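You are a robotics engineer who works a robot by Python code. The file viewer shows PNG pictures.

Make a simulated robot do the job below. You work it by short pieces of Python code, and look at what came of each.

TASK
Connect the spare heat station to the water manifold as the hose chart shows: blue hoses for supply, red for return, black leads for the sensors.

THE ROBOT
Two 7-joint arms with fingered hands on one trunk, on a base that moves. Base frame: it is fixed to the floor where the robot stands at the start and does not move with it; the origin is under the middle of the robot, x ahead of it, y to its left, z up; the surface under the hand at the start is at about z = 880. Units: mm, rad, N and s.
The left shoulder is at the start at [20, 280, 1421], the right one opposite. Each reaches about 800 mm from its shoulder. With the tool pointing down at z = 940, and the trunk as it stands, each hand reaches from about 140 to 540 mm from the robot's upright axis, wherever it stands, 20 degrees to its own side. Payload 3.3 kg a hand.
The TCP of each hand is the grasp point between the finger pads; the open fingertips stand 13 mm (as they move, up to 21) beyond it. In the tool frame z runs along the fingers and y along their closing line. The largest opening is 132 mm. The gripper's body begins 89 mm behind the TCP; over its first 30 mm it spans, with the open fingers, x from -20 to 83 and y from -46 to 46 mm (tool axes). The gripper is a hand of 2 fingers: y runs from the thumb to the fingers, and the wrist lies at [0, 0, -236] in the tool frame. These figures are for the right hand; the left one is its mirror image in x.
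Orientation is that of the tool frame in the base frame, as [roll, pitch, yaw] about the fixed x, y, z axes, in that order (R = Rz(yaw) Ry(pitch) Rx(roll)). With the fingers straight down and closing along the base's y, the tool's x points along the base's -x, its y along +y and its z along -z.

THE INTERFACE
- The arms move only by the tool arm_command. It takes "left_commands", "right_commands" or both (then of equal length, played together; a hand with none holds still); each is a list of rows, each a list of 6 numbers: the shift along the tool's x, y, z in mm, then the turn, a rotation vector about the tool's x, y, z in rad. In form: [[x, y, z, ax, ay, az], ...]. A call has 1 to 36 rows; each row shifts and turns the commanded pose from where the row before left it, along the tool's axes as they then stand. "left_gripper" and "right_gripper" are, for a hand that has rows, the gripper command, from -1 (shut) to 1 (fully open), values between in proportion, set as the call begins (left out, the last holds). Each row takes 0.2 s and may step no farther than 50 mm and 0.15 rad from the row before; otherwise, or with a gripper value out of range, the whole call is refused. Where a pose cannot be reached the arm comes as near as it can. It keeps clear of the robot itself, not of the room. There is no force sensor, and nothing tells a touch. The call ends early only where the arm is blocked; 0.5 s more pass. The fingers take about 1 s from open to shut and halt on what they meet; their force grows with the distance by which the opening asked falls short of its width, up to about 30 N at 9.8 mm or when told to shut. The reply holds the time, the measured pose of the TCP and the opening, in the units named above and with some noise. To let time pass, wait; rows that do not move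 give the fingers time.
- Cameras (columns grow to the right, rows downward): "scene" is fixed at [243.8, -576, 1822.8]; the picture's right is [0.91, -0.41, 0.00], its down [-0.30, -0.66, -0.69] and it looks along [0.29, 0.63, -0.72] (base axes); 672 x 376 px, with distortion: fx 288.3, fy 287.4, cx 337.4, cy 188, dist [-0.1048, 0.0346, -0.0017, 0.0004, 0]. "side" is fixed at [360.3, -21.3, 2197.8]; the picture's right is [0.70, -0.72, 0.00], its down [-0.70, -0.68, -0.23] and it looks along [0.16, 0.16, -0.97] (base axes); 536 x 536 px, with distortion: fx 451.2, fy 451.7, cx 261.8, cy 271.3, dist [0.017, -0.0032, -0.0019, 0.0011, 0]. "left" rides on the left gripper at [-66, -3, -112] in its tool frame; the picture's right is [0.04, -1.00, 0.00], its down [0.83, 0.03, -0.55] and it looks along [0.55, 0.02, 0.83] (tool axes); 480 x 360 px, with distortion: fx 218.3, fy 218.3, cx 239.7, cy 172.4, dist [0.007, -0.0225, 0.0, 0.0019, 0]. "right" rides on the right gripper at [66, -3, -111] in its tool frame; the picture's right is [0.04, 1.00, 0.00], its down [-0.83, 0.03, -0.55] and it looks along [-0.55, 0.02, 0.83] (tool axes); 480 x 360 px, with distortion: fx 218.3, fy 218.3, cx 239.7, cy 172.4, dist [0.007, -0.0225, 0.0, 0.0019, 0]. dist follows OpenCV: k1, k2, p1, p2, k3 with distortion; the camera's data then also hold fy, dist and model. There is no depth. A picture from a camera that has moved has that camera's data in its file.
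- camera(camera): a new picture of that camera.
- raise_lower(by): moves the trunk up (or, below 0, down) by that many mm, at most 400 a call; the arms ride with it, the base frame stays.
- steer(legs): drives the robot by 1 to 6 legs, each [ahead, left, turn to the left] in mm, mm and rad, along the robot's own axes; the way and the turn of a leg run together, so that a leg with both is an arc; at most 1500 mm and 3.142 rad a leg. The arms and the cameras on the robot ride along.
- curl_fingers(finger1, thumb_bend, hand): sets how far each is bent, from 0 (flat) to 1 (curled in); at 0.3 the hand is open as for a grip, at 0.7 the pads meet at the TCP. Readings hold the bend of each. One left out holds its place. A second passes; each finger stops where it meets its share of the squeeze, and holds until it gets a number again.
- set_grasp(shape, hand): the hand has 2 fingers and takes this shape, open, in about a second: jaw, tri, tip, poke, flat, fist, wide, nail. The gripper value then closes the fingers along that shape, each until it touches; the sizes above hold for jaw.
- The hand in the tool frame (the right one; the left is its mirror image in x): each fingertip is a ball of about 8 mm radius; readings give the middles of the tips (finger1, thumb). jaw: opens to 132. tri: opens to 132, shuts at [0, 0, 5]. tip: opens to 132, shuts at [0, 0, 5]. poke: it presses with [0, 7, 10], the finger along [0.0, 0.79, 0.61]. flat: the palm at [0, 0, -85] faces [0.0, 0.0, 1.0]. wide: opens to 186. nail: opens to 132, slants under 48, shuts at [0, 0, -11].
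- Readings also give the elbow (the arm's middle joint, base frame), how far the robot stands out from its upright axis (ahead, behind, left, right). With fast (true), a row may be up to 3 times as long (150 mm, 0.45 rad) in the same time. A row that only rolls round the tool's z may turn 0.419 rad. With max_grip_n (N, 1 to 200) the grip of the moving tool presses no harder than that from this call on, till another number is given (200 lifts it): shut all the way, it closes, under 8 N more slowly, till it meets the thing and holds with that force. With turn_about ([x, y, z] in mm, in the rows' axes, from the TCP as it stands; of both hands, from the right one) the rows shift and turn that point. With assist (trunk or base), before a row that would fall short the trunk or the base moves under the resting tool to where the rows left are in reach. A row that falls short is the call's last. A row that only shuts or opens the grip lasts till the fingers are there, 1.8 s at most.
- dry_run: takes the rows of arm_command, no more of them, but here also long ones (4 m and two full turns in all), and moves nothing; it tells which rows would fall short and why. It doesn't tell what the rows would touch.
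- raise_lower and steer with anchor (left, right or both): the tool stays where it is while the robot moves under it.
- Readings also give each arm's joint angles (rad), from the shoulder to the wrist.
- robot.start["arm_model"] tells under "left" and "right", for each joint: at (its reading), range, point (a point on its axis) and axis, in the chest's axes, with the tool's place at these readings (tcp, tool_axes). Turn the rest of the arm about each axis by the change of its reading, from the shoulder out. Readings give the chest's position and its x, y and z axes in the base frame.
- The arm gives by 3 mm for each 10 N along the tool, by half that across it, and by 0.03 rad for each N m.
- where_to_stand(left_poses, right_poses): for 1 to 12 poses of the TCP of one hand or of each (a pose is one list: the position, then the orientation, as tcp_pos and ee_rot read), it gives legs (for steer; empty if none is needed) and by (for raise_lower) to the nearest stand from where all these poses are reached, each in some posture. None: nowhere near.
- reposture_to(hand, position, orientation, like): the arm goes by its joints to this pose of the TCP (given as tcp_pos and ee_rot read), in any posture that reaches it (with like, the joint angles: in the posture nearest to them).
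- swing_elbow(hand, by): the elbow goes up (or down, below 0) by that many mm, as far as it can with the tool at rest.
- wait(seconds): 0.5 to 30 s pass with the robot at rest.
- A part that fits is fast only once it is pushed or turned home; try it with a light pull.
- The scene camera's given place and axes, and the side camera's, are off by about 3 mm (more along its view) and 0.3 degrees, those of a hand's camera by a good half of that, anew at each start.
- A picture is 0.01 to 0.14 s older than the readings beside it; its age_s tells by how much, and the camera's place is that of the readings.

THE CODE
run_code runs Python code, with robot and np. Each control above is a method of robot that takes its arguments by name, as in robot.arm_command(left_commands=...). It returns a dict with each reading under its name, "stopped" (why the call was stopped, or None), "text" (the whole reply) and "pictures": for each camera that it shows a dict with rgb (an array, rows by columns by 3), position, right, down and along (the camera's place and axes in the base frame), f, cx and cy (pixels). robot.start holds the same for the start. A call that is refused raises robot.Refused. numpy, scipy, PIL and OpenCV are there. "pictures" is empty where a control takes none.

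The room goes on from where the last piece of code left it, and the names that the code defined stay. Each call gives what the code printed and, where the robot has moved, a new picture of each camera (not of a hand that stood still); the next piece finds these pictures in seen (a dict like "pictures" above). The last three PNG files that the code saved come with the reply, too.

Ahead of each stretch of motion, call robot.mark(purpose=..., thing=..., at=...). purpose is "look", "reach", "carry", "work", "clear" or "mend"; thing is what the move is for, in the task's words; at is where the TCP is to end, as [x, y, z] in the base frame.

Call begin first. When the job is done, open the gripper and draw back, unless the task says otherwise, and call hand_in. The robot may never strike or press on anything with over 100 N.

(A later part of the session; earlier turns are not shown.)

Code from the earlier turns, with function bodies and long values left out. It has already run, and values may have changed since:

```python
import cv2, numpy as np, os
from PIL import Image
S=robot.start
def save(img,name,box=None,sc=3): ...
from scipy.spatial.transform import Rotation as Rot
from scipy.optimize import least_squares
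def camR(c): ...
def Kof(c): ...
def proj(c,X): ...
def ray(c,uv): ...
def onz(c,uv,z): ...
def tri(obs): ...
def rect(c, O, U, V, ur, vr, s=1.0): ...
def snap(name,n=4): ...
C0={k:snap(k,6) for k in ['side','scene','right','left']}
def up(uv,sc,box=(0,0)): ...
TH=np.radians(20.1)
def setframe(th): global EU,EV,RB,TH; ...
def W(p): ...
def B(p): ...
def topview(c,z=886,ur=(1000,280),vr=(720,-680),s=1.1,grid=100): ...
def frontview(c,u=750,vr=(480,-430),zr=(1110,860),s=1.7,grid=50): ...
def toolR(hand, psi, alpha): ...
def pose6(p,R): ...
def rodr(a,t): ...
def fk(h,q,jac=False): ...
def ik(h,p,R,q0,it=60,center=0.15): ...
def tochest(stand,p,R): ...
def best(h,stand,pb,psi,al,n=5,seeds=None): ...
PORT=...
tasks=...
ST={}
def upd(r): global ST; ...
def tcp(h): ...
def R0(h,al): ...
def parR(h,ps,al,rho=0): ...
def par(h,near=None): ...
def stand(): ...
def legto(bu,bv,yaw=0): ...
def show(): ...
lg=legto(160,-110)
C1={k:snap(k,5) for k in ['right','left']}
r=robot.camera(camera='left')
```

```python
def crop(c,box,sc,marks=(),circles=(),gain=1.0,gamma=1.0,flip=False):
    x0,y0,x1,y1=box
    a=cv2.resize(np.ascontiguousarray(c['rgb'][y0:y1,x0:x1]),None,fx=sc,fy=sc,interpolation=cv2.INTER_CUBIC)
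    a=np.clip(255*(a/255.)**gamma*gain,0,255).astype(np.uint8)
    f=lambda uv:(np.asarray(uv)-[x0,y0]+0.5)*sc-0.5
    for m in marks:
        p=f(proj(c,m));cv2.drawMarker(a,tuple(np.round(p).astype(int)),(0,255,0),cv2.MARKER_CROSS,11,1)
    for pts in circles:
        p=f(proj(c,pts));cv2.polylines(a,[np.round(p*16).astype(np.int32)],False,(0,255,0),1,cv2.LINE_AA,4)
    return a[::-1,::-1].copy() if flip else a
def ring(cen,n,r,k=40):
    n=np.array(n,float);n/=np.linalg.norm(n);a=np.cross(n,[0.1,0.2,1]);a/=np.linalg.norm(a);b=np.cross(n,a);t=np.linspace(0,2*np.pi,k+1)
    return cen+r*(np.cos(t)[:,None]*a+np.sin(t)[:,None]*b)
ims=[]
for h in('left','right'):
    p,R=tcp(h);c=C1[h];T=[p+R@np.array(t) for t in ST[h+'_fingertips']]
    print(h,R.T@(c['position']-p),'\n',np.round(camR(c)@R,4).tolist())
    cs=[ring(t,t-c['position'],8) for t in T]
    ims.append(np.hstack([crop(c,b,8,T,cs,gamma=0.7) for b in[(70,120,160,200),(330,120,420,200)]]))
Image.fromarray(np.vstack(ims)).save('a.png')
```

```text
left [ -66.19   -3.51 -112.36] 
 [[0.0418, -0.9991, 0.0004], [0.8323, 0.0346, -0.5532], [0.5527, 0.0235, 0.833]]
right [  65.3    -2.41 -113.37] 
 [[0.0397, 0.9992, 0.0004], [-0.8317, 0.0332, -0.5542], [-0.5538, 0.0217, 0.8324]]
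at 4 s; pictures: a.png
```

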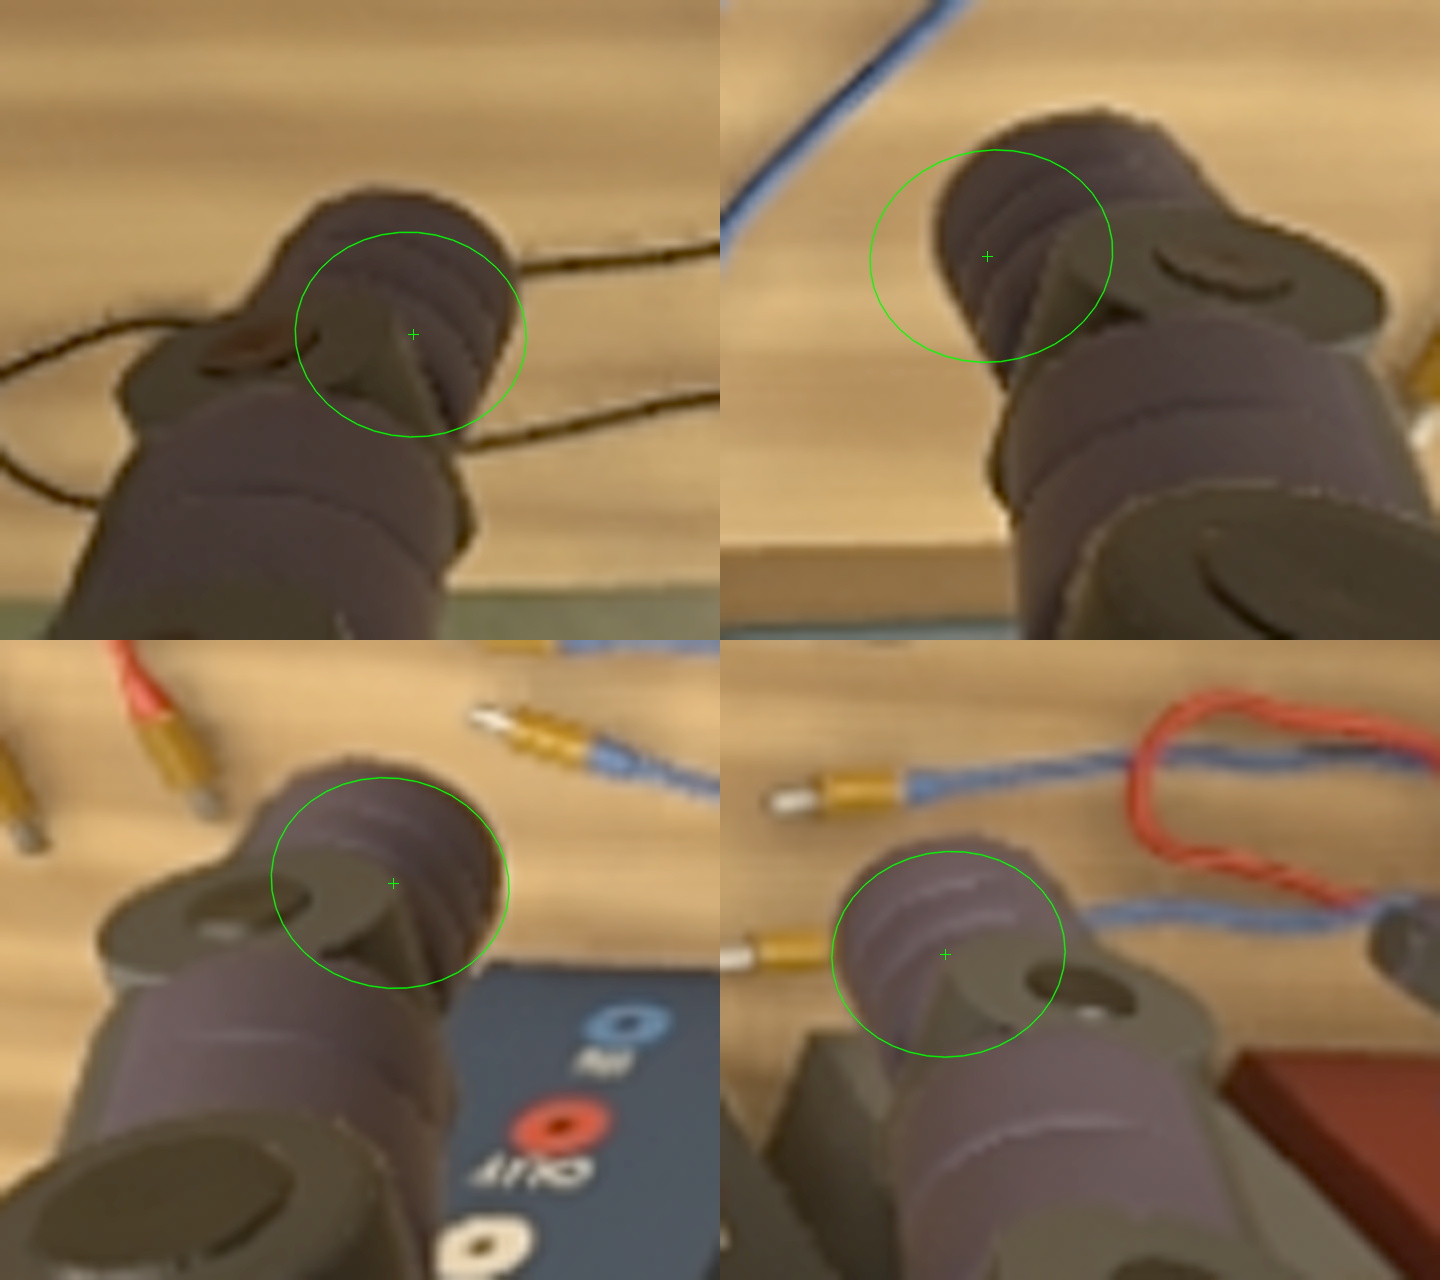

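```python
from scipy.interpolate import BSpline
def P2(h,x): return W(x[:3]),parR(h,x[3],x[4],x[5] if len(x)>5 else 0)
def curve(ctrl,n=400):
    c=np.array([list(x)+[0]*(6-len(x)) for x in ctrl],float);k=min(2,len(c)-1)
    t=np.r_[[0]*k,np.linspace(0,1,len(c)-k+1),[1]*k]
    return BSpline(t,c,k)(np.linspace(0,1,n))
def clen(h,X,lin,ang):
    Rs=Rot.from_matrix(np.array([P2(h,x)[1] for x in X]))
    da=(Rs[:-1].inv()*Rs[1:]).magnitude();dl=np.linalg.norm(np.diff(X[:,:3],axis=0),axis=1)
    return np.r_[0,np.cumsum(np.maximum(np.maximum(dl/lin,da/ang),1e-9))]
def prof(n,ease=True):
    w=np.ones(n)
    if ease and n>=3: w[0]=0.6;w[-1]=0.45
    if ease and n>=6: w[-2]=0.8
    return np.cumsum(w)/w.sum(),w.sum()
def plan(paths,lin=45,ang=0.14,ease=True):
    Xs={h:curve(c) for h,c in paths.items()};Ls={h:clen(h,X,lin,ang) for h,X in Xs.items()}
    n=1
    while prof(n,ease)[1]<max(L[-1] for L in Ls.values()): n+=1
    out={}
    for h,X in Xs.items():
        s=np.r_[0,prof(n,ease)[0]]*Ls[h][-1]
        out[h]=np.array([np.interp(s,Ls[h],X[:,j]) for j in range(6)]).T
    return out
def torows(h,X):
    rows=[];p0,R0_=P2(h,X[0])
    for x in X[1:]:
        p,R=P2(h,x);rows.append([float(a) for a in np.r_[R0_.T@(p-p0),Rot.from_matrix(R0_.T@R).as_rotvec()]]);p0,R0_=p,R
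    return rows
def gv(w): return float(np.clip(-1+2*w/132.,-1,1))
def here(h,near=None): return par(h,near)
def dry(paths,**k):
    pl=plan(paths,**k);kw={h+'_commands':torows(h,X) for h,X in pl.items()}
    r=robot.dry_run(**kw);print(len(list(kw.values())[0]),'rows:',r['text']);return r
def go(paths,grip=None,lin=45,ang=0.14,ease=True,pad=0,**extra):
    pl=plan(paths,lin,ang,ease);kw={h+'_commands':torows(h,X)+[[0.]*6]*pad for h,X in pl.items()}
    for h,g in (grip or {}).items(): kw[h+'_gripper']=g
    r=upd(robot.arm_command(**kw,**extra))
    for h,X in pl.items():
        a=par(h,X[-1][3]);print(h,len(X)-1,'rows ->',a,'err',a-X[-1],'w',ST[h+'_grip_width'],'q',np.array(ST[h+'_joint angles']))
    return r
def back(x,d):
    # pose drawn back by d along the fingers
    x=np.array(list(x)+[0]*(6-len(x)),float);R=parR('right',x[3],x[4],x[5]);x[:3]-=d*B(R[:,2]);return x
g=np.array([427,60,893,151,30,0]);hv=back(g,55)
pL=[here('left',180),[520,90,1060,160,18],hv]
pR=[here('right',0),[500,-330,1240,5,15],[470,-420,1130,20,30]]
dry({'left':pL,'right':pR})
```

```text
9 rows: right hand would fall short: row 7, 8, 9 (row 7: joint 4 at its end (1 is at the shoulder); short by 30.0 mm and 0.07 rad; the last pose is in reach with the trunk moved by -150.0 mm; with assist the robot looks for a place from which the rows are in reach)
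left fingertips at the last pose, as now bent (base frame): [[416.0, 271.0, 937.0], [393.0, 124.0, 936.0]]
right fingertips at the last pose, as now bent (base frame): [[540.0, -175.0, 1127.0], [636.0, -289.0, 1127.0]]
at 4 s; pictures: scene, side
```

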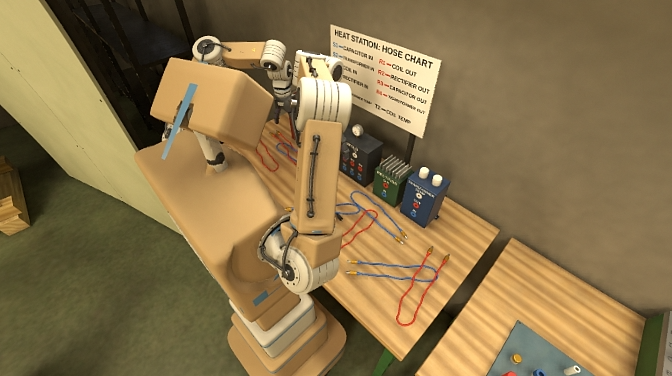

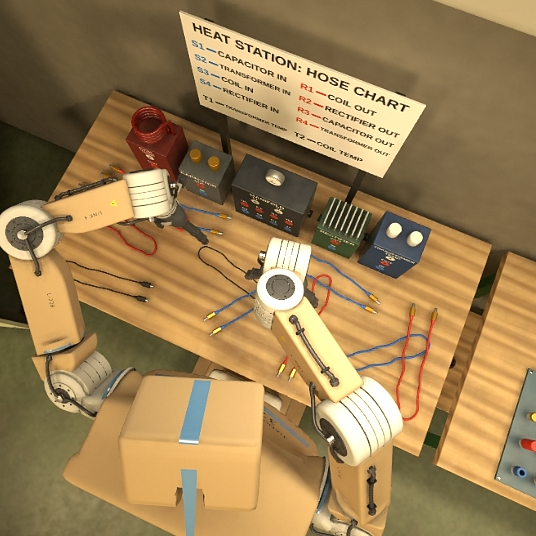

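```python
pR=[here('right',0),[560,-260,1220,10,15],[600,-340,1090,25,30]]
r=dry({'left':pL,'right':pR})
if 'short' not in r['text']:
    robot.mark(purpose='reach',thing='blue hose plug',at=W(g[:3]).tolist())
    go({'left':pL,'right':pR},grip={'left':gv(30)})
    show()
```

```text
9 rows: every row is in reach
left fingertips at the last pose, as now bent (base frame): [[416.0, 271.0, 937.0], [393.0, 124.0, 936.0]]
right fingertips at the last pose, as now bent (base frame): [[630.0, -60.0, 1087.0], [735.0, -164.0, 1087.0]]
left 9 rows -> [451.85  45.49 940.9  150.91  30.08  -0.13] err [ 0.8  -1.18  0.27 -0.09  0.08 -0.13] w 28.9 q [ 1.68 -0.13 -2.31  1.35 -1.19  0.68 -2.28]
right 9 rows -> [ 600.41 -341.22 1091.9    24.95   29.97   -0.03] err [ 0.41 -1.22  1.9  -0.05 -0.03 -0.03] w 132.1 q [ 2.14  0.77 -2.16  2.18 -0.88 -0.2   0.91]
t 7.0 stand [ 161.68 -112.52    0.47] chest [196.5, -50.6, 1320.2]
left [451.85  45.49 940.9  150.91  30.08  -0.13] w 28.9 q [ 1.68 -0.13 -2.31  1.35 -1.19  0.68 -2.28] tips [[-0.5, 23.0, 5.1], [0.3, -23.4, 5.4]]
right [ 600.41 -341.22 1091.9    24.95   29.97   -0.03] w 132.1 q [ 2.14  0.77 -2.16  2.18 -0.88 -0.2   0.91] tips [[-0.3, 73.7, 4.9], [0.1, -73.9, 4.9]]
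at 7 s; pictures: scene, right, left, side
```

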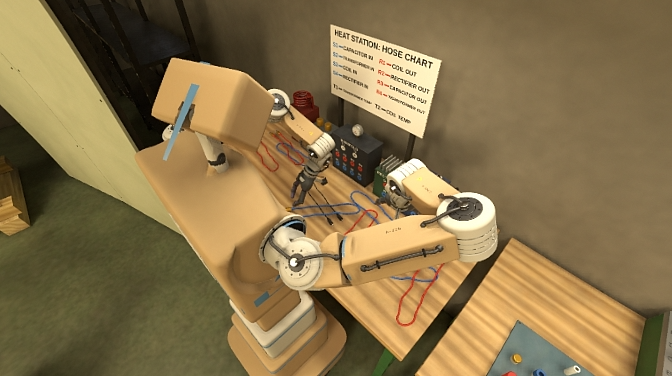

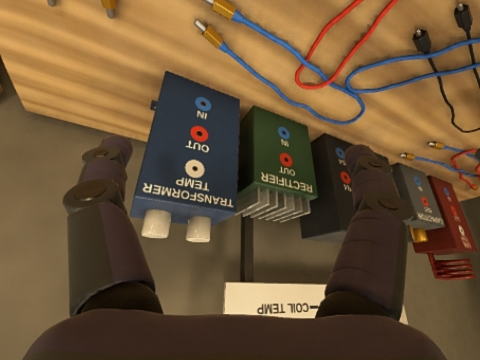

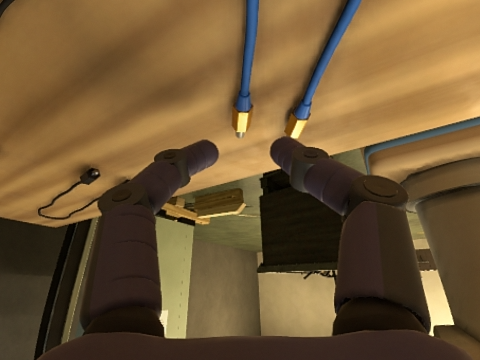

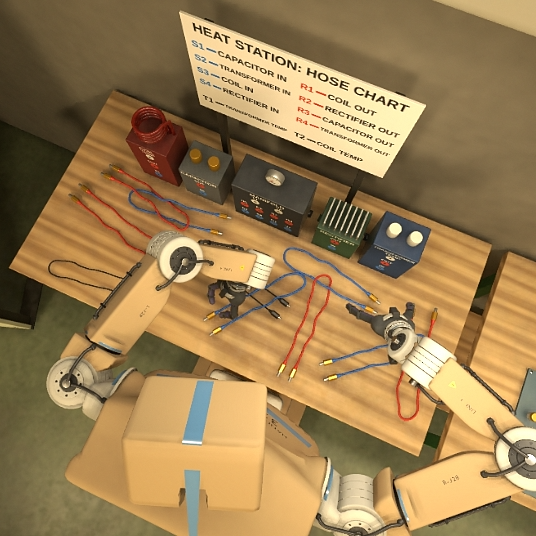

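```python
C2={k:snap(k,5) for k in ['right','left']};ST2=dict(ST)
h='left';p,R=tcp(h);c=C2[h];T=[p+R@np.array(t) for t in ST[h+'_fingertips']]
print(R.T@(c['position']-p))
Image.fromarray(crop(c,(150,70,360,220),7,T,[ring(t,t-c['position'],8) for t in T],gamma=0.8)).save('a.png')
Image.fromarray(crop(C2['right'],(130,0,480,260),4,gamma=0.8)).save('b.png')
Image.fromarray(crop(snap('scene'),(260,130,370,240),9,gamma=0.8)).save('c.png')
```

```text
[ -65.87   -1.71 -111.89]
at 7 s; pictures: a.png, b.png, c.png
```

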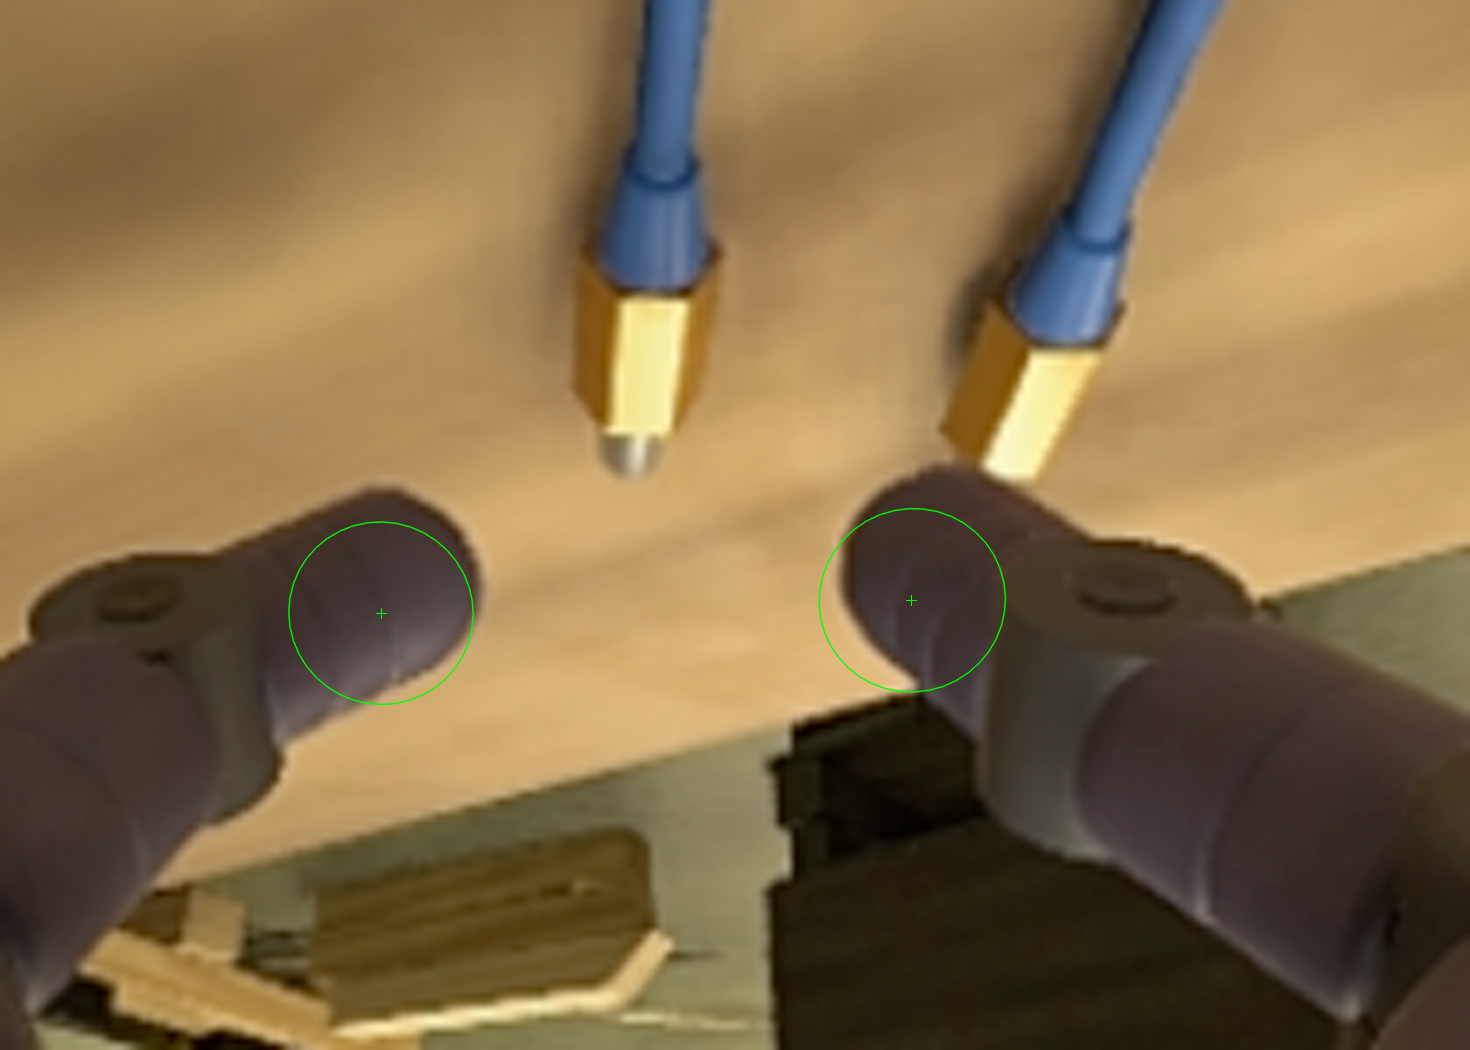

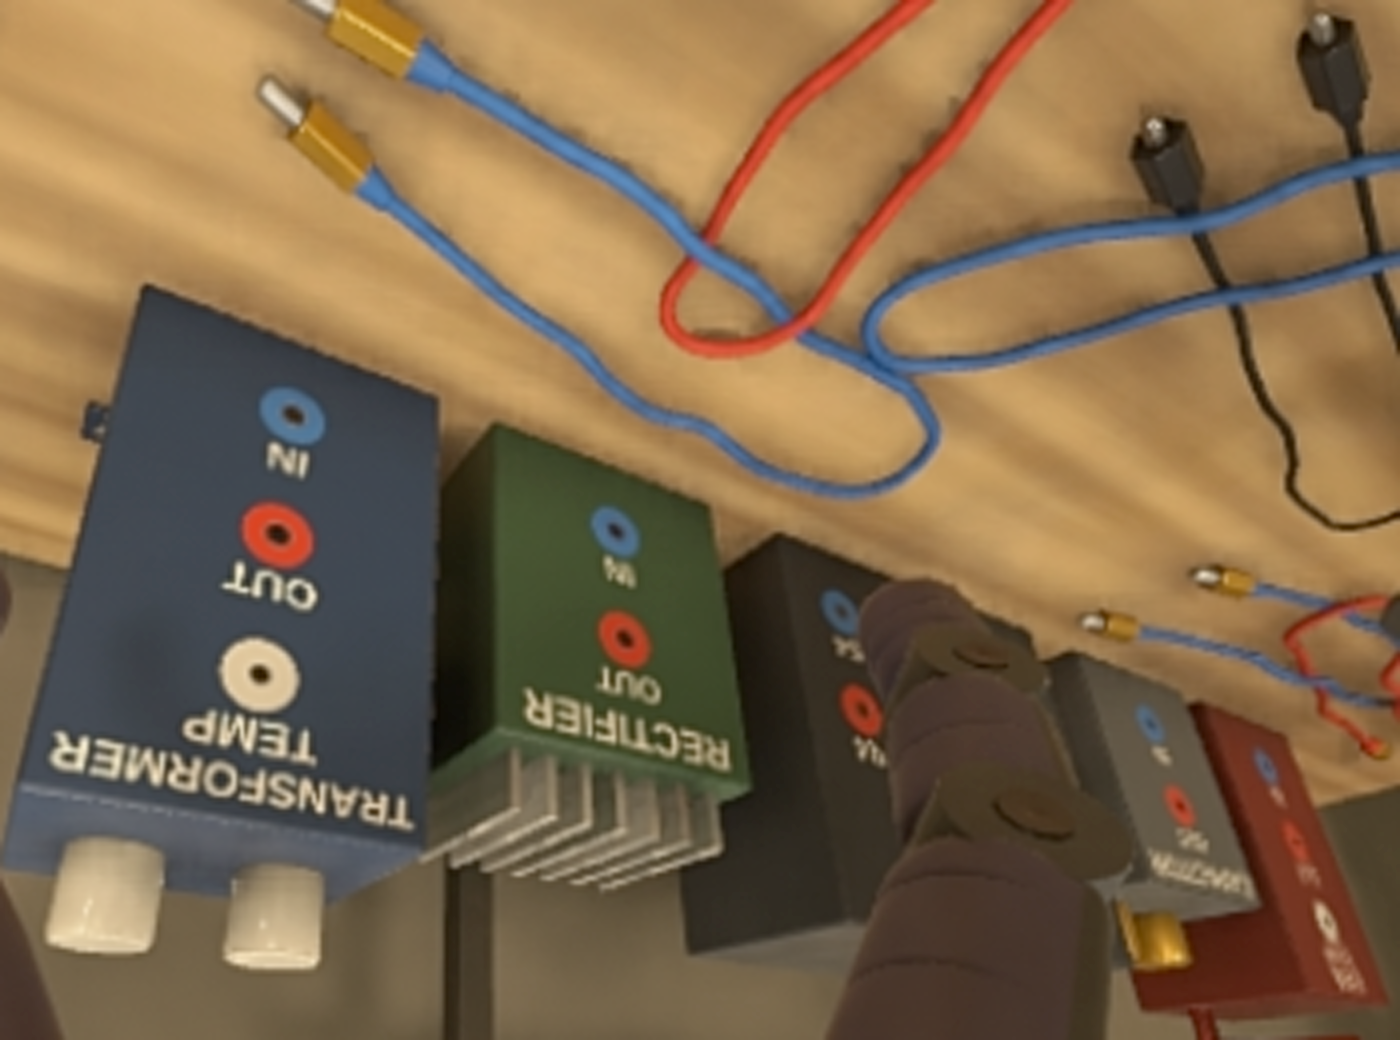

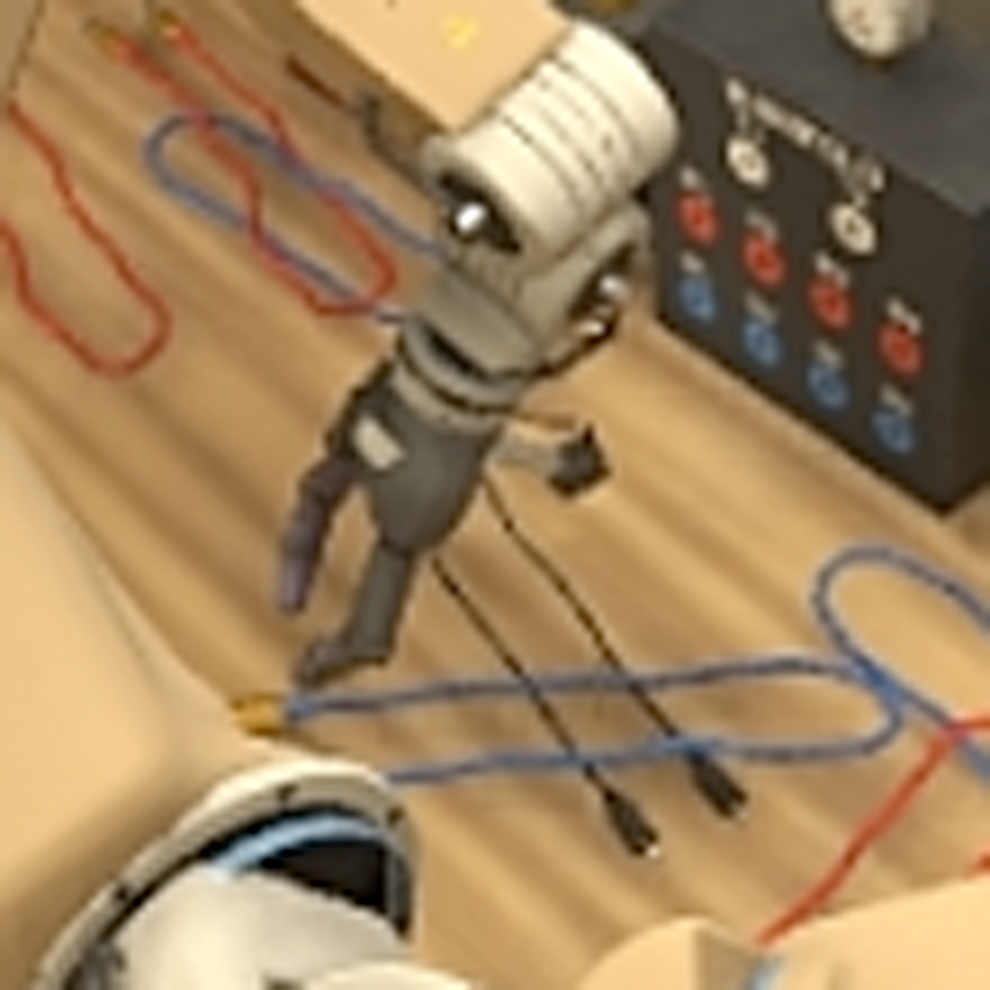

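```python
def feat(im):
    a=im.astype(np.float32)+8;l=np.log(a)
    f=np.stack([l.mean(2)*0.6,(l[...,0]-l[...,1])*2,(l[...,2]-l[...,1])*1.2],-1)
    return f-cv2.GaussianBlur(f,(0,0),20)
def patch(c,p,half,s=2): return rect(c,W(p),EV,EU,(half,-half),(half,-half),s)
def subpix(m):
    y,x=np.unravel_index(m.argmax(),m.shape)
    if 0<x<m.shape[1]-1 and 0<y<m.shape[0]-1:
        dx=(m[y,x-1]-m[y,x+1])/(2*(m[y,x-1]-2*m[y,x]+m[y,x+1]));dy=(m[y-1,x]-m[y+1,x])/(2*(m[y-1,x]-2*m[y,x]+m[y+1,x]))
        return x+dx,y+dy,m[y,x]
    return x,y,0
VIEWS={'side0':('side',C0['side']),'scene0':('scene',C0['scene']),'r0':('right',C0['right']),'r1':('right',C1['right']),'r2':('right',C2['right']),'l0':('left',C0['left']),'l1':('left',C1['left']),'l2':('left',C2['left'])}
LM={'RB':(540,315,883),'K1':(585,160,882),'B3':(630,-125,884),'B2':(680,-80,883),'RC':(655,-200,885),'B4':(600,-515,885),'B1':(660,430,884),'RA':(655,265,885),
    'B3p':(410,45,887),'K2p':(410,275,887),'K1p':(526,-113,887),'RCp':(372,-203,887),'B4p':(424,-311,887),'B2p':(650,-351,887),'B1p':(690,161,887),'K2':(372,550,882),'RDp':(686,-500,887)}
OBS=[]
for nm,p in LM.items():
    p=np.array(p,float)
    ref='r1' if nm in('RB','K1','B3','B2','RC','B4','B1','RA','K2p','K1p','B2p','B1p','RDp') else 'side0'
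    t=feat(patch(VIEWS[ref][1],p,60))[40:-40,40:-40]
    line=[]
    for vn,(cam,c) in VIEWS.items():
        if vn=='l2' and nm!='xx':continue
        uv=proj(c,W(p));H,Wd=c['rgb'].shape[:2]
        if not(12<uv[0]<Wd-12 and 12<uv[1]<H-12) or (W(p)-c['position'])@c['along']<50: continue
        m=cv2.matchTemplate(feat(patch(c,p,60)),t,cv2.TM_CCOEFF_NORMED);x,y,sc=subpix(m)
        q=p+[-(y-40)/2,-(x-40)/2,0]
        if sc>0.66:
            OBS.append((vn,nm,proj(c,W(q))));line.append('%s(%.1f,%.1f|%.2f)'%(vn,q[0]-p[0],q[1]-p[1],sc))
    print(nm,' '.join(line))
def sock(c,v,z,u=749,half=22,s=4,mask=None):
    im=rect(c,W([u,v,z]),EV,[0,0,1],(half,-half),(half,-half),s).astype(np.float32)
    n=2*half*s+1;yy,xx=np.mgrid[:n,:n]-half*s;rr=np.hypot(xx,yy)/s
    if z<945: f=im[...,2]-0.5*im[...,0]-0.3*im[...,1]
    elif z<1000: f=im[...,0]-0.6*im[...,1]-0.3*im[...,2]
    else: f=im[...,1]
    k=14*s+4;tm=(((rr<13)&(rr>4))*1.0).astype(np.float32)[half*s-k:half*s+k+1,half*s-k:half*s+k+1];tm=cv2.GaussianBlur(tm,(0,0),3)
    m=cv2.matchTemplate(np.ascontiguousarray(f),tm,cv2.TM_CCOEFF_NORMED);x,y,sc=subpix(m);o=half*s-k
    return v-(x-o)/s,z-(y-o)/s,sc
for nm,(v,z) in PORT.items():
    line=[]
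    for vn in('r0','r1','r2','scene0'):
        c=VIEWS[vn][1];uv=proj(c,W([749,v,z]));H,Wd=c['rgb'].shape[:2]
        if not(8<uv[0]<Wd-8 and 8<uv[1]<H-8): continue
        a,b,sc=sock(c,v+(4 if vn=='scene0' else 0),z+(2 if vn=='scene0' else 0),half=26)
        if sc>0.6: OBS.append((vn,nm,proj(c,W([749,a,b]))));line.append('%s(%.1f,%.1f|%.2f)'%(vn,a,b,sc))
    print(nm,' '.join(line))
```

```text
RB scene0(0.2,12.1|0.79) r0(-0.1,1.1|0.96) r1(-0.0,0.0|1.00) l0(8.6,-2.4|0.96) l1(8.0,-1.4|0.94)
K1 side0(2.8,1.9|0.87) scene0(1.5,10.6|0.69) r0(-0.1,1.1|0.89) r1(0.0,-0.0|1.00) l1(7.6,-2.3|0.81)
B3 side0(3.1,0.7|0.97) scene0(2.6,8.6|0.77) r0(-0.4,1.0|0.92) r1(-0.0,-0.0|1.00) r2(0.2,0.9|0.87)
B2 side0(3.2,1.0|0.98) scene0(3.3,8.9|0.81) r0(-0.3,0.8|0.93) r1(0.0,-0.0|1.00) r2(-0.2,-1.4|0.94)
RC side0(3.1,0.4|0.96) scene0(4.0,7.7|0.76) r0(-0.0,0.7|0.94) r1(-0.0,-0.0|1.00) r2(1.0,1.3|0.71)
B4 side0(1.9,-0.8|0.93) scene0(0.2,2.8|0.86) r0(-1.5,-0.1|0.93) r1(0.0,-0.0|1.00)
B1 r0(1.0,1.1|0.91) r1(-0.0,-0.0|1.00) l0(9.5,-2.4|0.91)
RA scene0(2.3,13.1|0.80) r0(0.2,0.7|0.95) r1(0.0,0.0|1.00) r2(0.0,2.0|0.76)
B3p side0(0.0,-0.0|1.00) r0(-1.7,-0.6|0.87) l0(3.5,-5.5|0.78)
K2p r0(-0.4,1.1|0.69) r1(0.0,-0.0|1.00)
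K1p side0(2.4,0.9|0.88) r0(-0.2,1.0|0.88) r1(0.0,-0.0|1.00) l1(3.6,-10.3|0.84)
RCp side0(0.0,-0.0|1.00) r0(-1.5,0.1|0.91)
B4p side0(0.0,-0.0|1.00) scene0(-2.4,5.1|0.68) r0(-2.0,-0.1|0.86)
B2p side0(3.4,0.5|0.87) scene0(2.8,5.8|0.82) r0(-0.3,0.9|0.89) r1(-0.0,0.0|1.00) r2(0.8,1.5|0.74)
B1p side0(3.4,0.0|0.73) r1(0.0,0.0|1.00)
K2 side0(-0.0,-0.0|1.00) scene0(-3.4,14.1|0.66)
RDp side0(3.9,-1.4|0.86) scene0(5.1,2.0|0.77) r0(0.3,-0.1|0.89) r1(-0.0,-0.0|1.00)
S1 r0(98.4,917.0|0.82) r1(98.4,916.5|0.86) scene0(105.7,922.1|0.70)
S2 r0(52.6,917.0|0.85) r1(52.2,915.9|0.86) scene0(59.3,921.9|0.74)
S3 r0(6.3,916.8|0.84) r1(5.8,916.5|0.87) scene0(12.7,922.0|0.75)
S4 r0(-39.8,916.1|0.84) r1(-40.5,915.9|0.88) r2(-39.3,916.9|0.91) scene0(-33.5,921.9|0.73)
R1 r1(98.3,972.1|0.87) scene0(105.8,977.7|0.69)
R2 r0(52.7,972.4|0.84) r1(51.9,971.7|0.88) scene0(59.2,977.6|0.72)
R3 r0(6.2,972.7|0.84) r1(5.7,971.9|0.87) scene0(12.8,978.0|0.70)
R4 r0(-39.7,972.2|0.85) r1(-40.5,971.8|0.88) r2(-38.8,972.5|0.92) scene0(-33.4,977.7|0.71)
T1 r0(64.5,1027.9|0.94) r1(63.9,1027.3|0.96) scene0(71.2,1033.5|0.85)
T2 r0(-5.8,1027.5|0.95) r1(-6.5,1027.0|0.96) scene0(1.0,1032.7|0.89)
coil_in r0(390.2,918.3|0.77) r1(390.0,917.9|0.77) r2(393.7,917.3|0.72) scene0(398.7,922.6|0.65)
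coil_out r0(392.3,972.5|0.83) r1(390.1,973.2|0.83) r2(393.0,973.1|0.78) scene0(398.5,978.0|0.70)
coil_t r1(390.0,1028.5|0.93) r2(393.8,1028.6|0.86) scene0(399.2,1032.9|0.76)
cap_in r2(241.8,917.5|0.79) scene0(247.6,922.2|0.69)
cap_out r0(240.0,973.6|0.84) r2(242.1,972.9|0.79) scene0(247.4,977.7|0.69)
rect_in r0(-181.3,916.4|0.83) r1(-182.1,915.7|0.87) r2(-180.6,916.9|0.95) scene0(-175.3,921.5|0.77)
rect_out r0(-181.2,972.0|0.83) r1(-182.1,971.2|0.87) r2(-180.7,972.4|0.95) scene0(-175.6,977.8|0.75)
tr_in r0(-332.1,915.5|0.84) r1(-332.7,915.0|0.88) r2(-331.2,916.8|0.90) scene0(-326.9,921.4|0.86)
tr_out r0(-331.7,971.3|0.78) r1(-332.8,970.8|0.86) r2(-331.3,972.2|0.97) scene0(-326.8,977.2|0.75)
tr_t r0(-331.9,1026.4|0.94) r1(-332.3,1025.7|0.92) r2(-331.4,1027.4|0.98) scene0(-326.9,1032.4|0.94)
at 7 s; pictures: none, as the robot has not moved
```

```python
def corr(c,x):
    # x: shift (mm) and turn (rad) in the camera's own axes
    R=camR(c);d=dict(c);d['position']=c['position']+R.T@x[:3];R2=Rot.from_rotvec(x[3:]).as_matrix().T@R
    d['right'],d['down'],d['along']=R2;return d
CAMS=['left','right','side','scene']
def BA(OBS,extra=None,nextra=0,x0extra=None):
    names=sorted(set(o[1] for o in OBS))
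    X0=np.array([LM[n] if n in LM else (749,)+PORT[n] for n in names],float)
    def un(x): return {k:x[6*i:6*i+6]*[1,1,1,1e-3,1e-3,1e-3] for i,k in enumerate(CAMS)},dict(zip(names,x[24:24+3*len(names)].reshape(-1,3))),x[24+3*len(names):]
    byv={}
    for vn,nm,uv in OBS: byv.setdefault(vn,[]).append((nm,uv))
    def res(x):
        off,X,e=un(x);r=[]
        for vn,l in byv.items():
            cam,c=VIEWS[vn];cc=corr(c,off[cam])
            r.append(((proj(cc,W(np.array([X[n] for n,_ in l])))-np.array([u for _,u in l]))/0.3).ravel())
        for k in CAMS: r.append(off[k]/(np.array([2,2,3,.004,.004,.004])*(1 if k in('left','right') else 1.7)))
        us=np.array([X[n][0] for n in names if n in PORT]);vs=np.array([X[n][1] for n in names if n in PORT])
        A=np.c_[np.ones(len(vs)),vs];r.append((us-A@np.linalg.lstsq(A,us,rcond=None)[0])/0.5)
        dz=np.array([X[n][2]-LM[n][2] for n in names if n in LM]);r.append((dz-dz.mean())/1.5)
        if extra: r.append(extra(off,X,e))
        return np.concatenate(r)
    s=least_squares(res,np.r_[np.zeros(24),X0.ravel(),x0extra if x0extra is not None else []],loss='soft_l1')
    return un(s.x)+(s,)
off,X,e,s=BA(OBS)
for k in off: print(k,off[k][:3],np.degrees(off[k][3:]))
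for n in X: print(n,X[n])
print(np.sqrt(np.mean(s.fun**2)))
def gridpatch(c,p,half=40,s=6):
    im=patch(c,p,half,s).copy()
    for a in range(-half,half+1,10):
        for b in range(-half,half+1,10): cv2.circle(im,((half+a)*s,(half+b)*s),1,(0,255,0),-1)
    return im
ims=[gridpatch(corr(VIEWS[v][1],off[VIEWS[v][0]]),[410,45,887]) for v in('side0','r0','r1','l0','l1','l2')]
Image.fromarray(np.vstack([np.hstack(ims[:3]),np.hstack(ims[3:])])).save('a.png')
```

```text
left [-1.19  1.94  7.96] [-0.23 -0.09 -0.1 ]
right [ 1.46  0.65 -1.12] [ 0.01 -0.19  0.14]
side [0.41 0.21 2.38] [-0.1  -0.04  0.2 ]
scene [2.13 2.26 8.92] [-0.13  0.12  0.24]
B1 [661.06 428.15 886.37]
B1p [690.22 159.65 889.38]
B2 [680.1  -80.1  883.73]
B2p [ 648.11 -349.67  890.56]
B3 [ 629.25 -124.77  886.44]
B3p [408.63  44.96 888.11]
B4 [ 597.48 -514.94  886.56]
B4p [ 420.77 -310.43  889.28]
K1 [585.71 160.29 883.27]
K1p [ 525.05 -112.63  891.49]
K2 [371.74 548.14 884.3 ]
K2p [411.17 275.64 888.31]
R1 [747.84  96.76 975.45]
R2 [747.67  50.82 975.22]
R3 [747.48   4.72 975.6 ]
R4 [747.37 -41.1  975.05]
RA [655.28 263.61 887.74]
RB [541.53 314.77 884.39]
RC [ 654.03 -199.76  888.12]
RCp [ 369.7  -202.48  889.33]
RDp [ 684.95 -500.81  888.58]
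S1 [747.82  96.7  920.17]
S2 [747.65  50.85 919.91]
S3 [747.5    4.77 920.08]
S4 [747.37 -41.25 919.57]
T1 [ 747.72   62.76 1030.5 ]
T2 [ 747.44   -7.24 1030.23]
cap_in [748.35 237.41 920.48]
cap_out [748.42 237.64 975.66]
coil_in [748.89 387.1  920.87]
coil_out [749.03 388.04 975.54]
coil_t [ 748.82  386.86 1031.13]
rect_in [ 746.75 -181.95  919.72]
rect_out [ 746.84 -181.95  974.81]
tr_in [ 746.12 -331.62  919.51]
tr_out [ 746.18 -331.69  974.56]
tr_t [ 746.33 -331.64 1029.24]
0.4104911311292458
at 7 s; pictures: a.png
```

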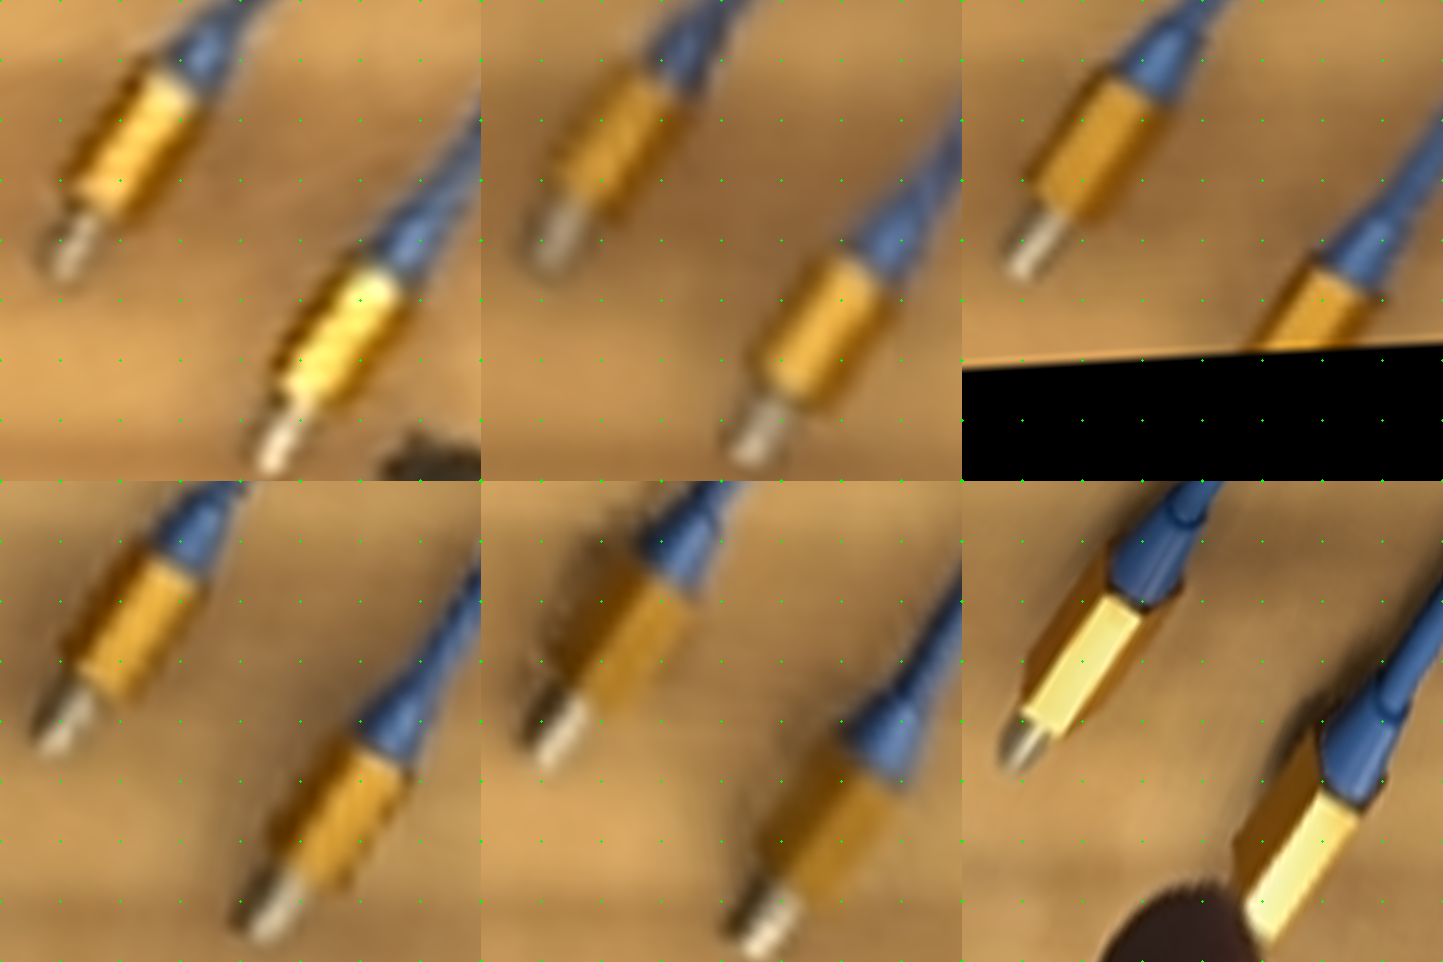

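```python
CT={'left':dict(position=np.array([-66,-2.6,-112.]),right=np.array([0.0409,-0.9992,0]),down=np.array([0.8326,0.034,-0.5528]),along=np.array([0.5524,0.0226,0.8333])),
    'right':dict(position=np.array([66,-2.6,-112.]),right=np.array([0.0409,0.9992,0]),down=np.array([-0.8326,0.034,-0.5528]),along=np.array([-0.5524,0.0226,0.8333]))}
for h in CT:
    for k in('f','fy','cx','cy','dist'): CT[h][k]=C1[h][k]
disc={'right':[(-1,0,up((248,262),8,(70,120))),(1,0,up((362,350),8,(330,120))),(-1,1,up((272,574),3)),(1,1,up((1166,610),3))],
      'left':[(1,0,up((260,352),8,(70,120))),(-1,0,up((505,272),8,(330,120))),(1,1,up((261,618),3)),(-1,1,up((1226,583),3))]}
# inner edges of tips: (hand, tip middle, pixel column of the inner edge, side)
edges=[('left',[0,73.6,5],up((520,280),8,(70,120))[0],1),('left',[0,-75.3,5],up((214,220),8,(330,120))[0],-1),
       ('right',[0,-73.9,5],up((503,235),8,(70,120))[0],1),('right',[0,73.7,5],up((113,310),8,(330,120))[0],-1),
       ('left',[0,23,5.2],up((483,0),7,(150,70))[0],1),('left',[0,-23.4,5.2],up((843,0),7,(150,70))[0],-1)]
hexa=[((-1,-1,1),(617,296)),((-1,1,1),(690,296)),((1,-1,1),(606,434)),((1,1,1),(672,434)),((-1,-1,0),(582,258)),((-1,1,0),(721,255)),((1,-1,0),(573,385)),((1,1,0),(702,385))]
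fara={'side0':(137,148),'r0':(136,150),'r1':(136,148),'l0':(140,144),'l1':(141,155)}
fara={k:proj(corr(VIEWS[k][1],off[VIEWS[k][0]]),W([450-y/6,85-x/6,887])) for k,(x,y) in fara.items()}
def extra(off,X,e):
    r=[];D=e[:6].reshape(2,3);pc=e[6:9];ps,Rh,Lb,rt=e[9:13]
    for h in disc:
        c=corr(CT[h],off[h])
        for sg,j,uv in disc[h]:
            r+=list((proj(c,D[j]*[1 if h=='right' else -1,sg,1]+[0,-1.0*(h=='left' and sg<0)*(1 if j==0 else .7),0])-uv)/0.5)
    r+=list((D[:,0]-[10,11])/1.5)
    for h,t,x,sd_ in edges:
        c=corr(CT[h],off[h]);t=np.array(t,float);pp=proj(c,ring(t,t-c['position'],rt,60))[:,0]
        r.append(((pp.max() if sd_>0 else pp.min())-x)/0.7)
    r.append((rt-8)/0.5)
    f=np.array([np.cos(ps),np.sin(ps),0]);l=np.array([-f[1],f[0],0]);c=corr(VIEWS['l2'][1],off['left'])
    for (a,b,t),uv in hexa:
        p=pc+a*Lb/2*f+b*l*(Rh/2 if t else Rh)+[0,0,t*Rh*.866];r+=list((proj(c,W(p))-up(uv,7,(150,70)))/0.4)
    for k,uv in fara.items(): r+=list((proj(corr(VIEWS[k][1],off[VIEWS[k][0]]),W(pc))-uv)/0.4)
    return np.array(r)
OFF,X,e,s=BA(OBS,extra,x0extra=[10,80,-10,11,75,-45,425,62,887,np.radians(147),7,26,8])
for k in OFF: print(k,OFF[k][:3],np.degrees(OFF[k][3:]))
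print(e,np.degrees(e[9]));print(extra(OFF,X,e))
for n in('S1','S3','coil_in','tr_in','T1','RB','K1','B2'):print(n,X[n])
c=corr(CT['left'],OFF['left']);print(c['position'],corr(CT['right'],OFF['right'])['position'])
for uv in[(137,600),(1130,590)]:
    d=ray(c,up(uv,7,(150,70)));print('knuckle',c['position']+d*(-e[0]-c['position'][0])/d[0])
c=corr(C2['left'],OFF['left']);ct=corr(CT['left'],OFF['left']);ct['rgb']=c['rgb']
Image.fromarray(rect(ct,[0,0,0],[0,1,0],[0,0,1],(80,-80),(-70,30),8)).save('a.png')
```

```text
left [-1.85  0.24  6.23] [-0.34  0.02 -0.1 ]
right [0.24 1.23 0.63] [-0.08 -0.06 -0.03]
side [0.76 0.24 3.79] [-0.05 -0.01 -0.01]
scene [ 3.84  2.16 10.14] [-0.11  0.09  0.05]
[  9.23  69.77 -15.85  11.98  55.81 -49.28 426.8   61.08 884.96  -3.74   7.62  22.98   8.33] -214.45825657883933
[ 1.94  1.99  1.88 -0.47 -1.27  1.32 -1.28 -3.3  -2.03 -0.38 -1.13 -0.06  0.9  -1.9   0.98  2.76 -0.51  0.65  0.15  1.53  0.3   0.31 -0.66 -1.82  0.66  0.02
  1.01 -0.3   1.69  0.43 -0.88 -0.31 -0.39 -0.43 -2.89  0.52 -0.39  0.75  0.42 -0.36  1.46  0.22  0.15 -0.42  0.25 -0.7  -0.28 -0.62  0.06 -0.59 -2.86]
S1 [748.6   96.49 920.45]
S3 [748.6    4.69 920.37]
coil_in [748.68 386.61 920.97]
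tr_in [ 748.46 -331.19  919.79]
T1 [ 748.6    62.66 1030.47]
RB [542.52 314.86 882.88]
K1 [587.09 160.09 882.1 ]
B2 [681.73 -80.19 883.81]
[ -62.44   -0.6  -106.95] [  64.64   -2.31 -112.16]
knuckle [ -9.23  37.48 -10.05]
knuckle [ -9.23 -33.16 -13.55]
at 7 s; pictures: a.png
```

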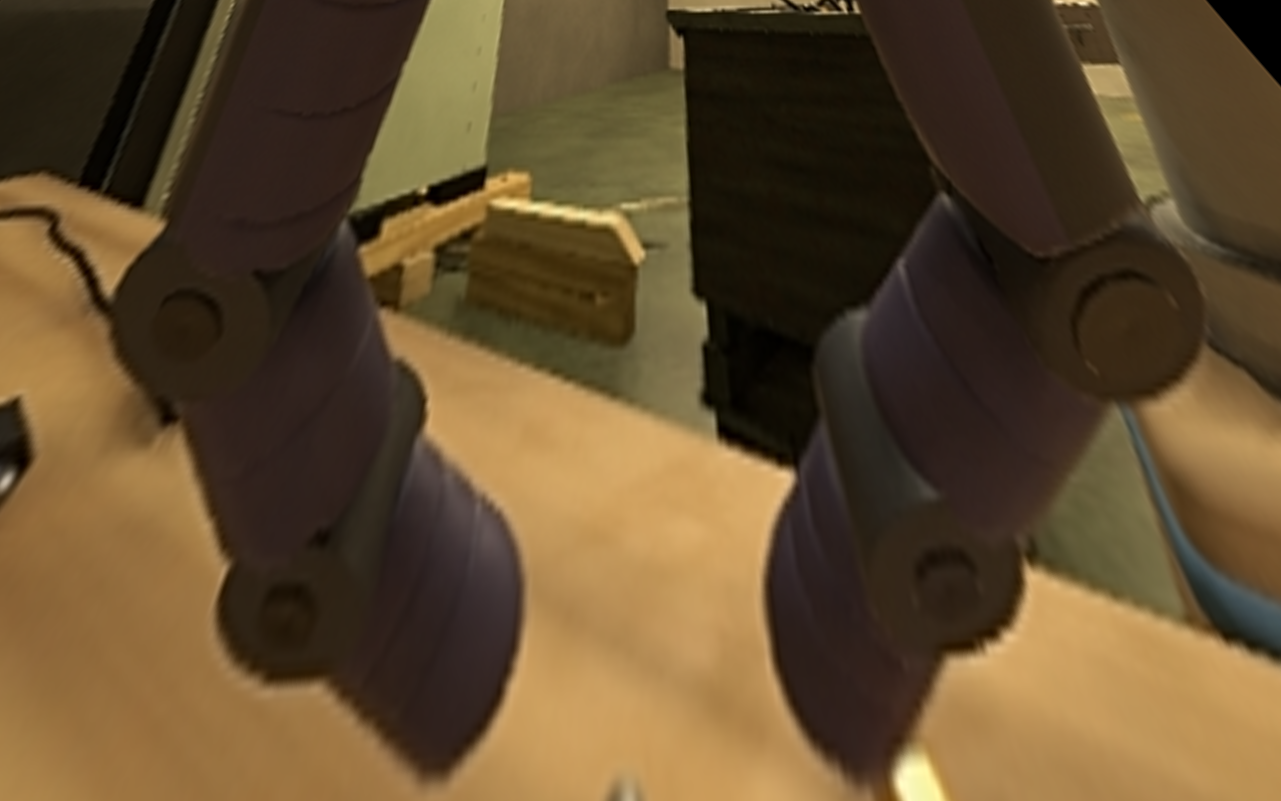

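```python
def cc(c,name): return corr(c,OFF[name])
def plugpatch(c,p,psi,z=None,hl=45,hw=22,s=10,grid=5):
    # pin heading points up in the patch
    a=np.radians(psi);f=W([np.cos(a),np.sin(a),0]);l=W([-np.sin(a),np.cos(a),0])
    im=rect(c,W(p),l,f,(hw,-hw),(hl,-hl),s).copy()
    if grid:
        for i in range(-(hw//grid)*grid,hw+1,grid):
            for j in range(-(hl//grid)*grid,hl+1,grid): cv2.circle(im,((hw+i)*s,(hl+j)*s),3 if i==0 and j==0 else 1,(0,255,0),-1)
    return im
ims=[plugpatch(cc(C2['right'],'right'),[667,-349,886.5],-108,hl=35,hw=15),plugpatch(cc(C2['right'],'right'),[548,-117,886.5],-100,hl=35,hw=15),
 plugpatch(cc(C1['left'],'left'),[432,274,886.5],-86,hl=35,hw=15),plugpatch(cc(C1['right'],'right'),[548,-117,886.5],-100,hl=35,hw=15),plugpatch(cc(C2['left'],'left'),[426.8,61,891.5],146,hl=35,hw=15)]
Image.fromarray(np.hstack(ims)).save('a.png')
Image.fromarray(rect(cc(C2['right'],'right'),W([748.5,-331,974]),EV,[0,0,1],(20,-20),(75,-75),7)).save('b.png')
```

```text
at 7 s; pictures: a.png, b.png
```

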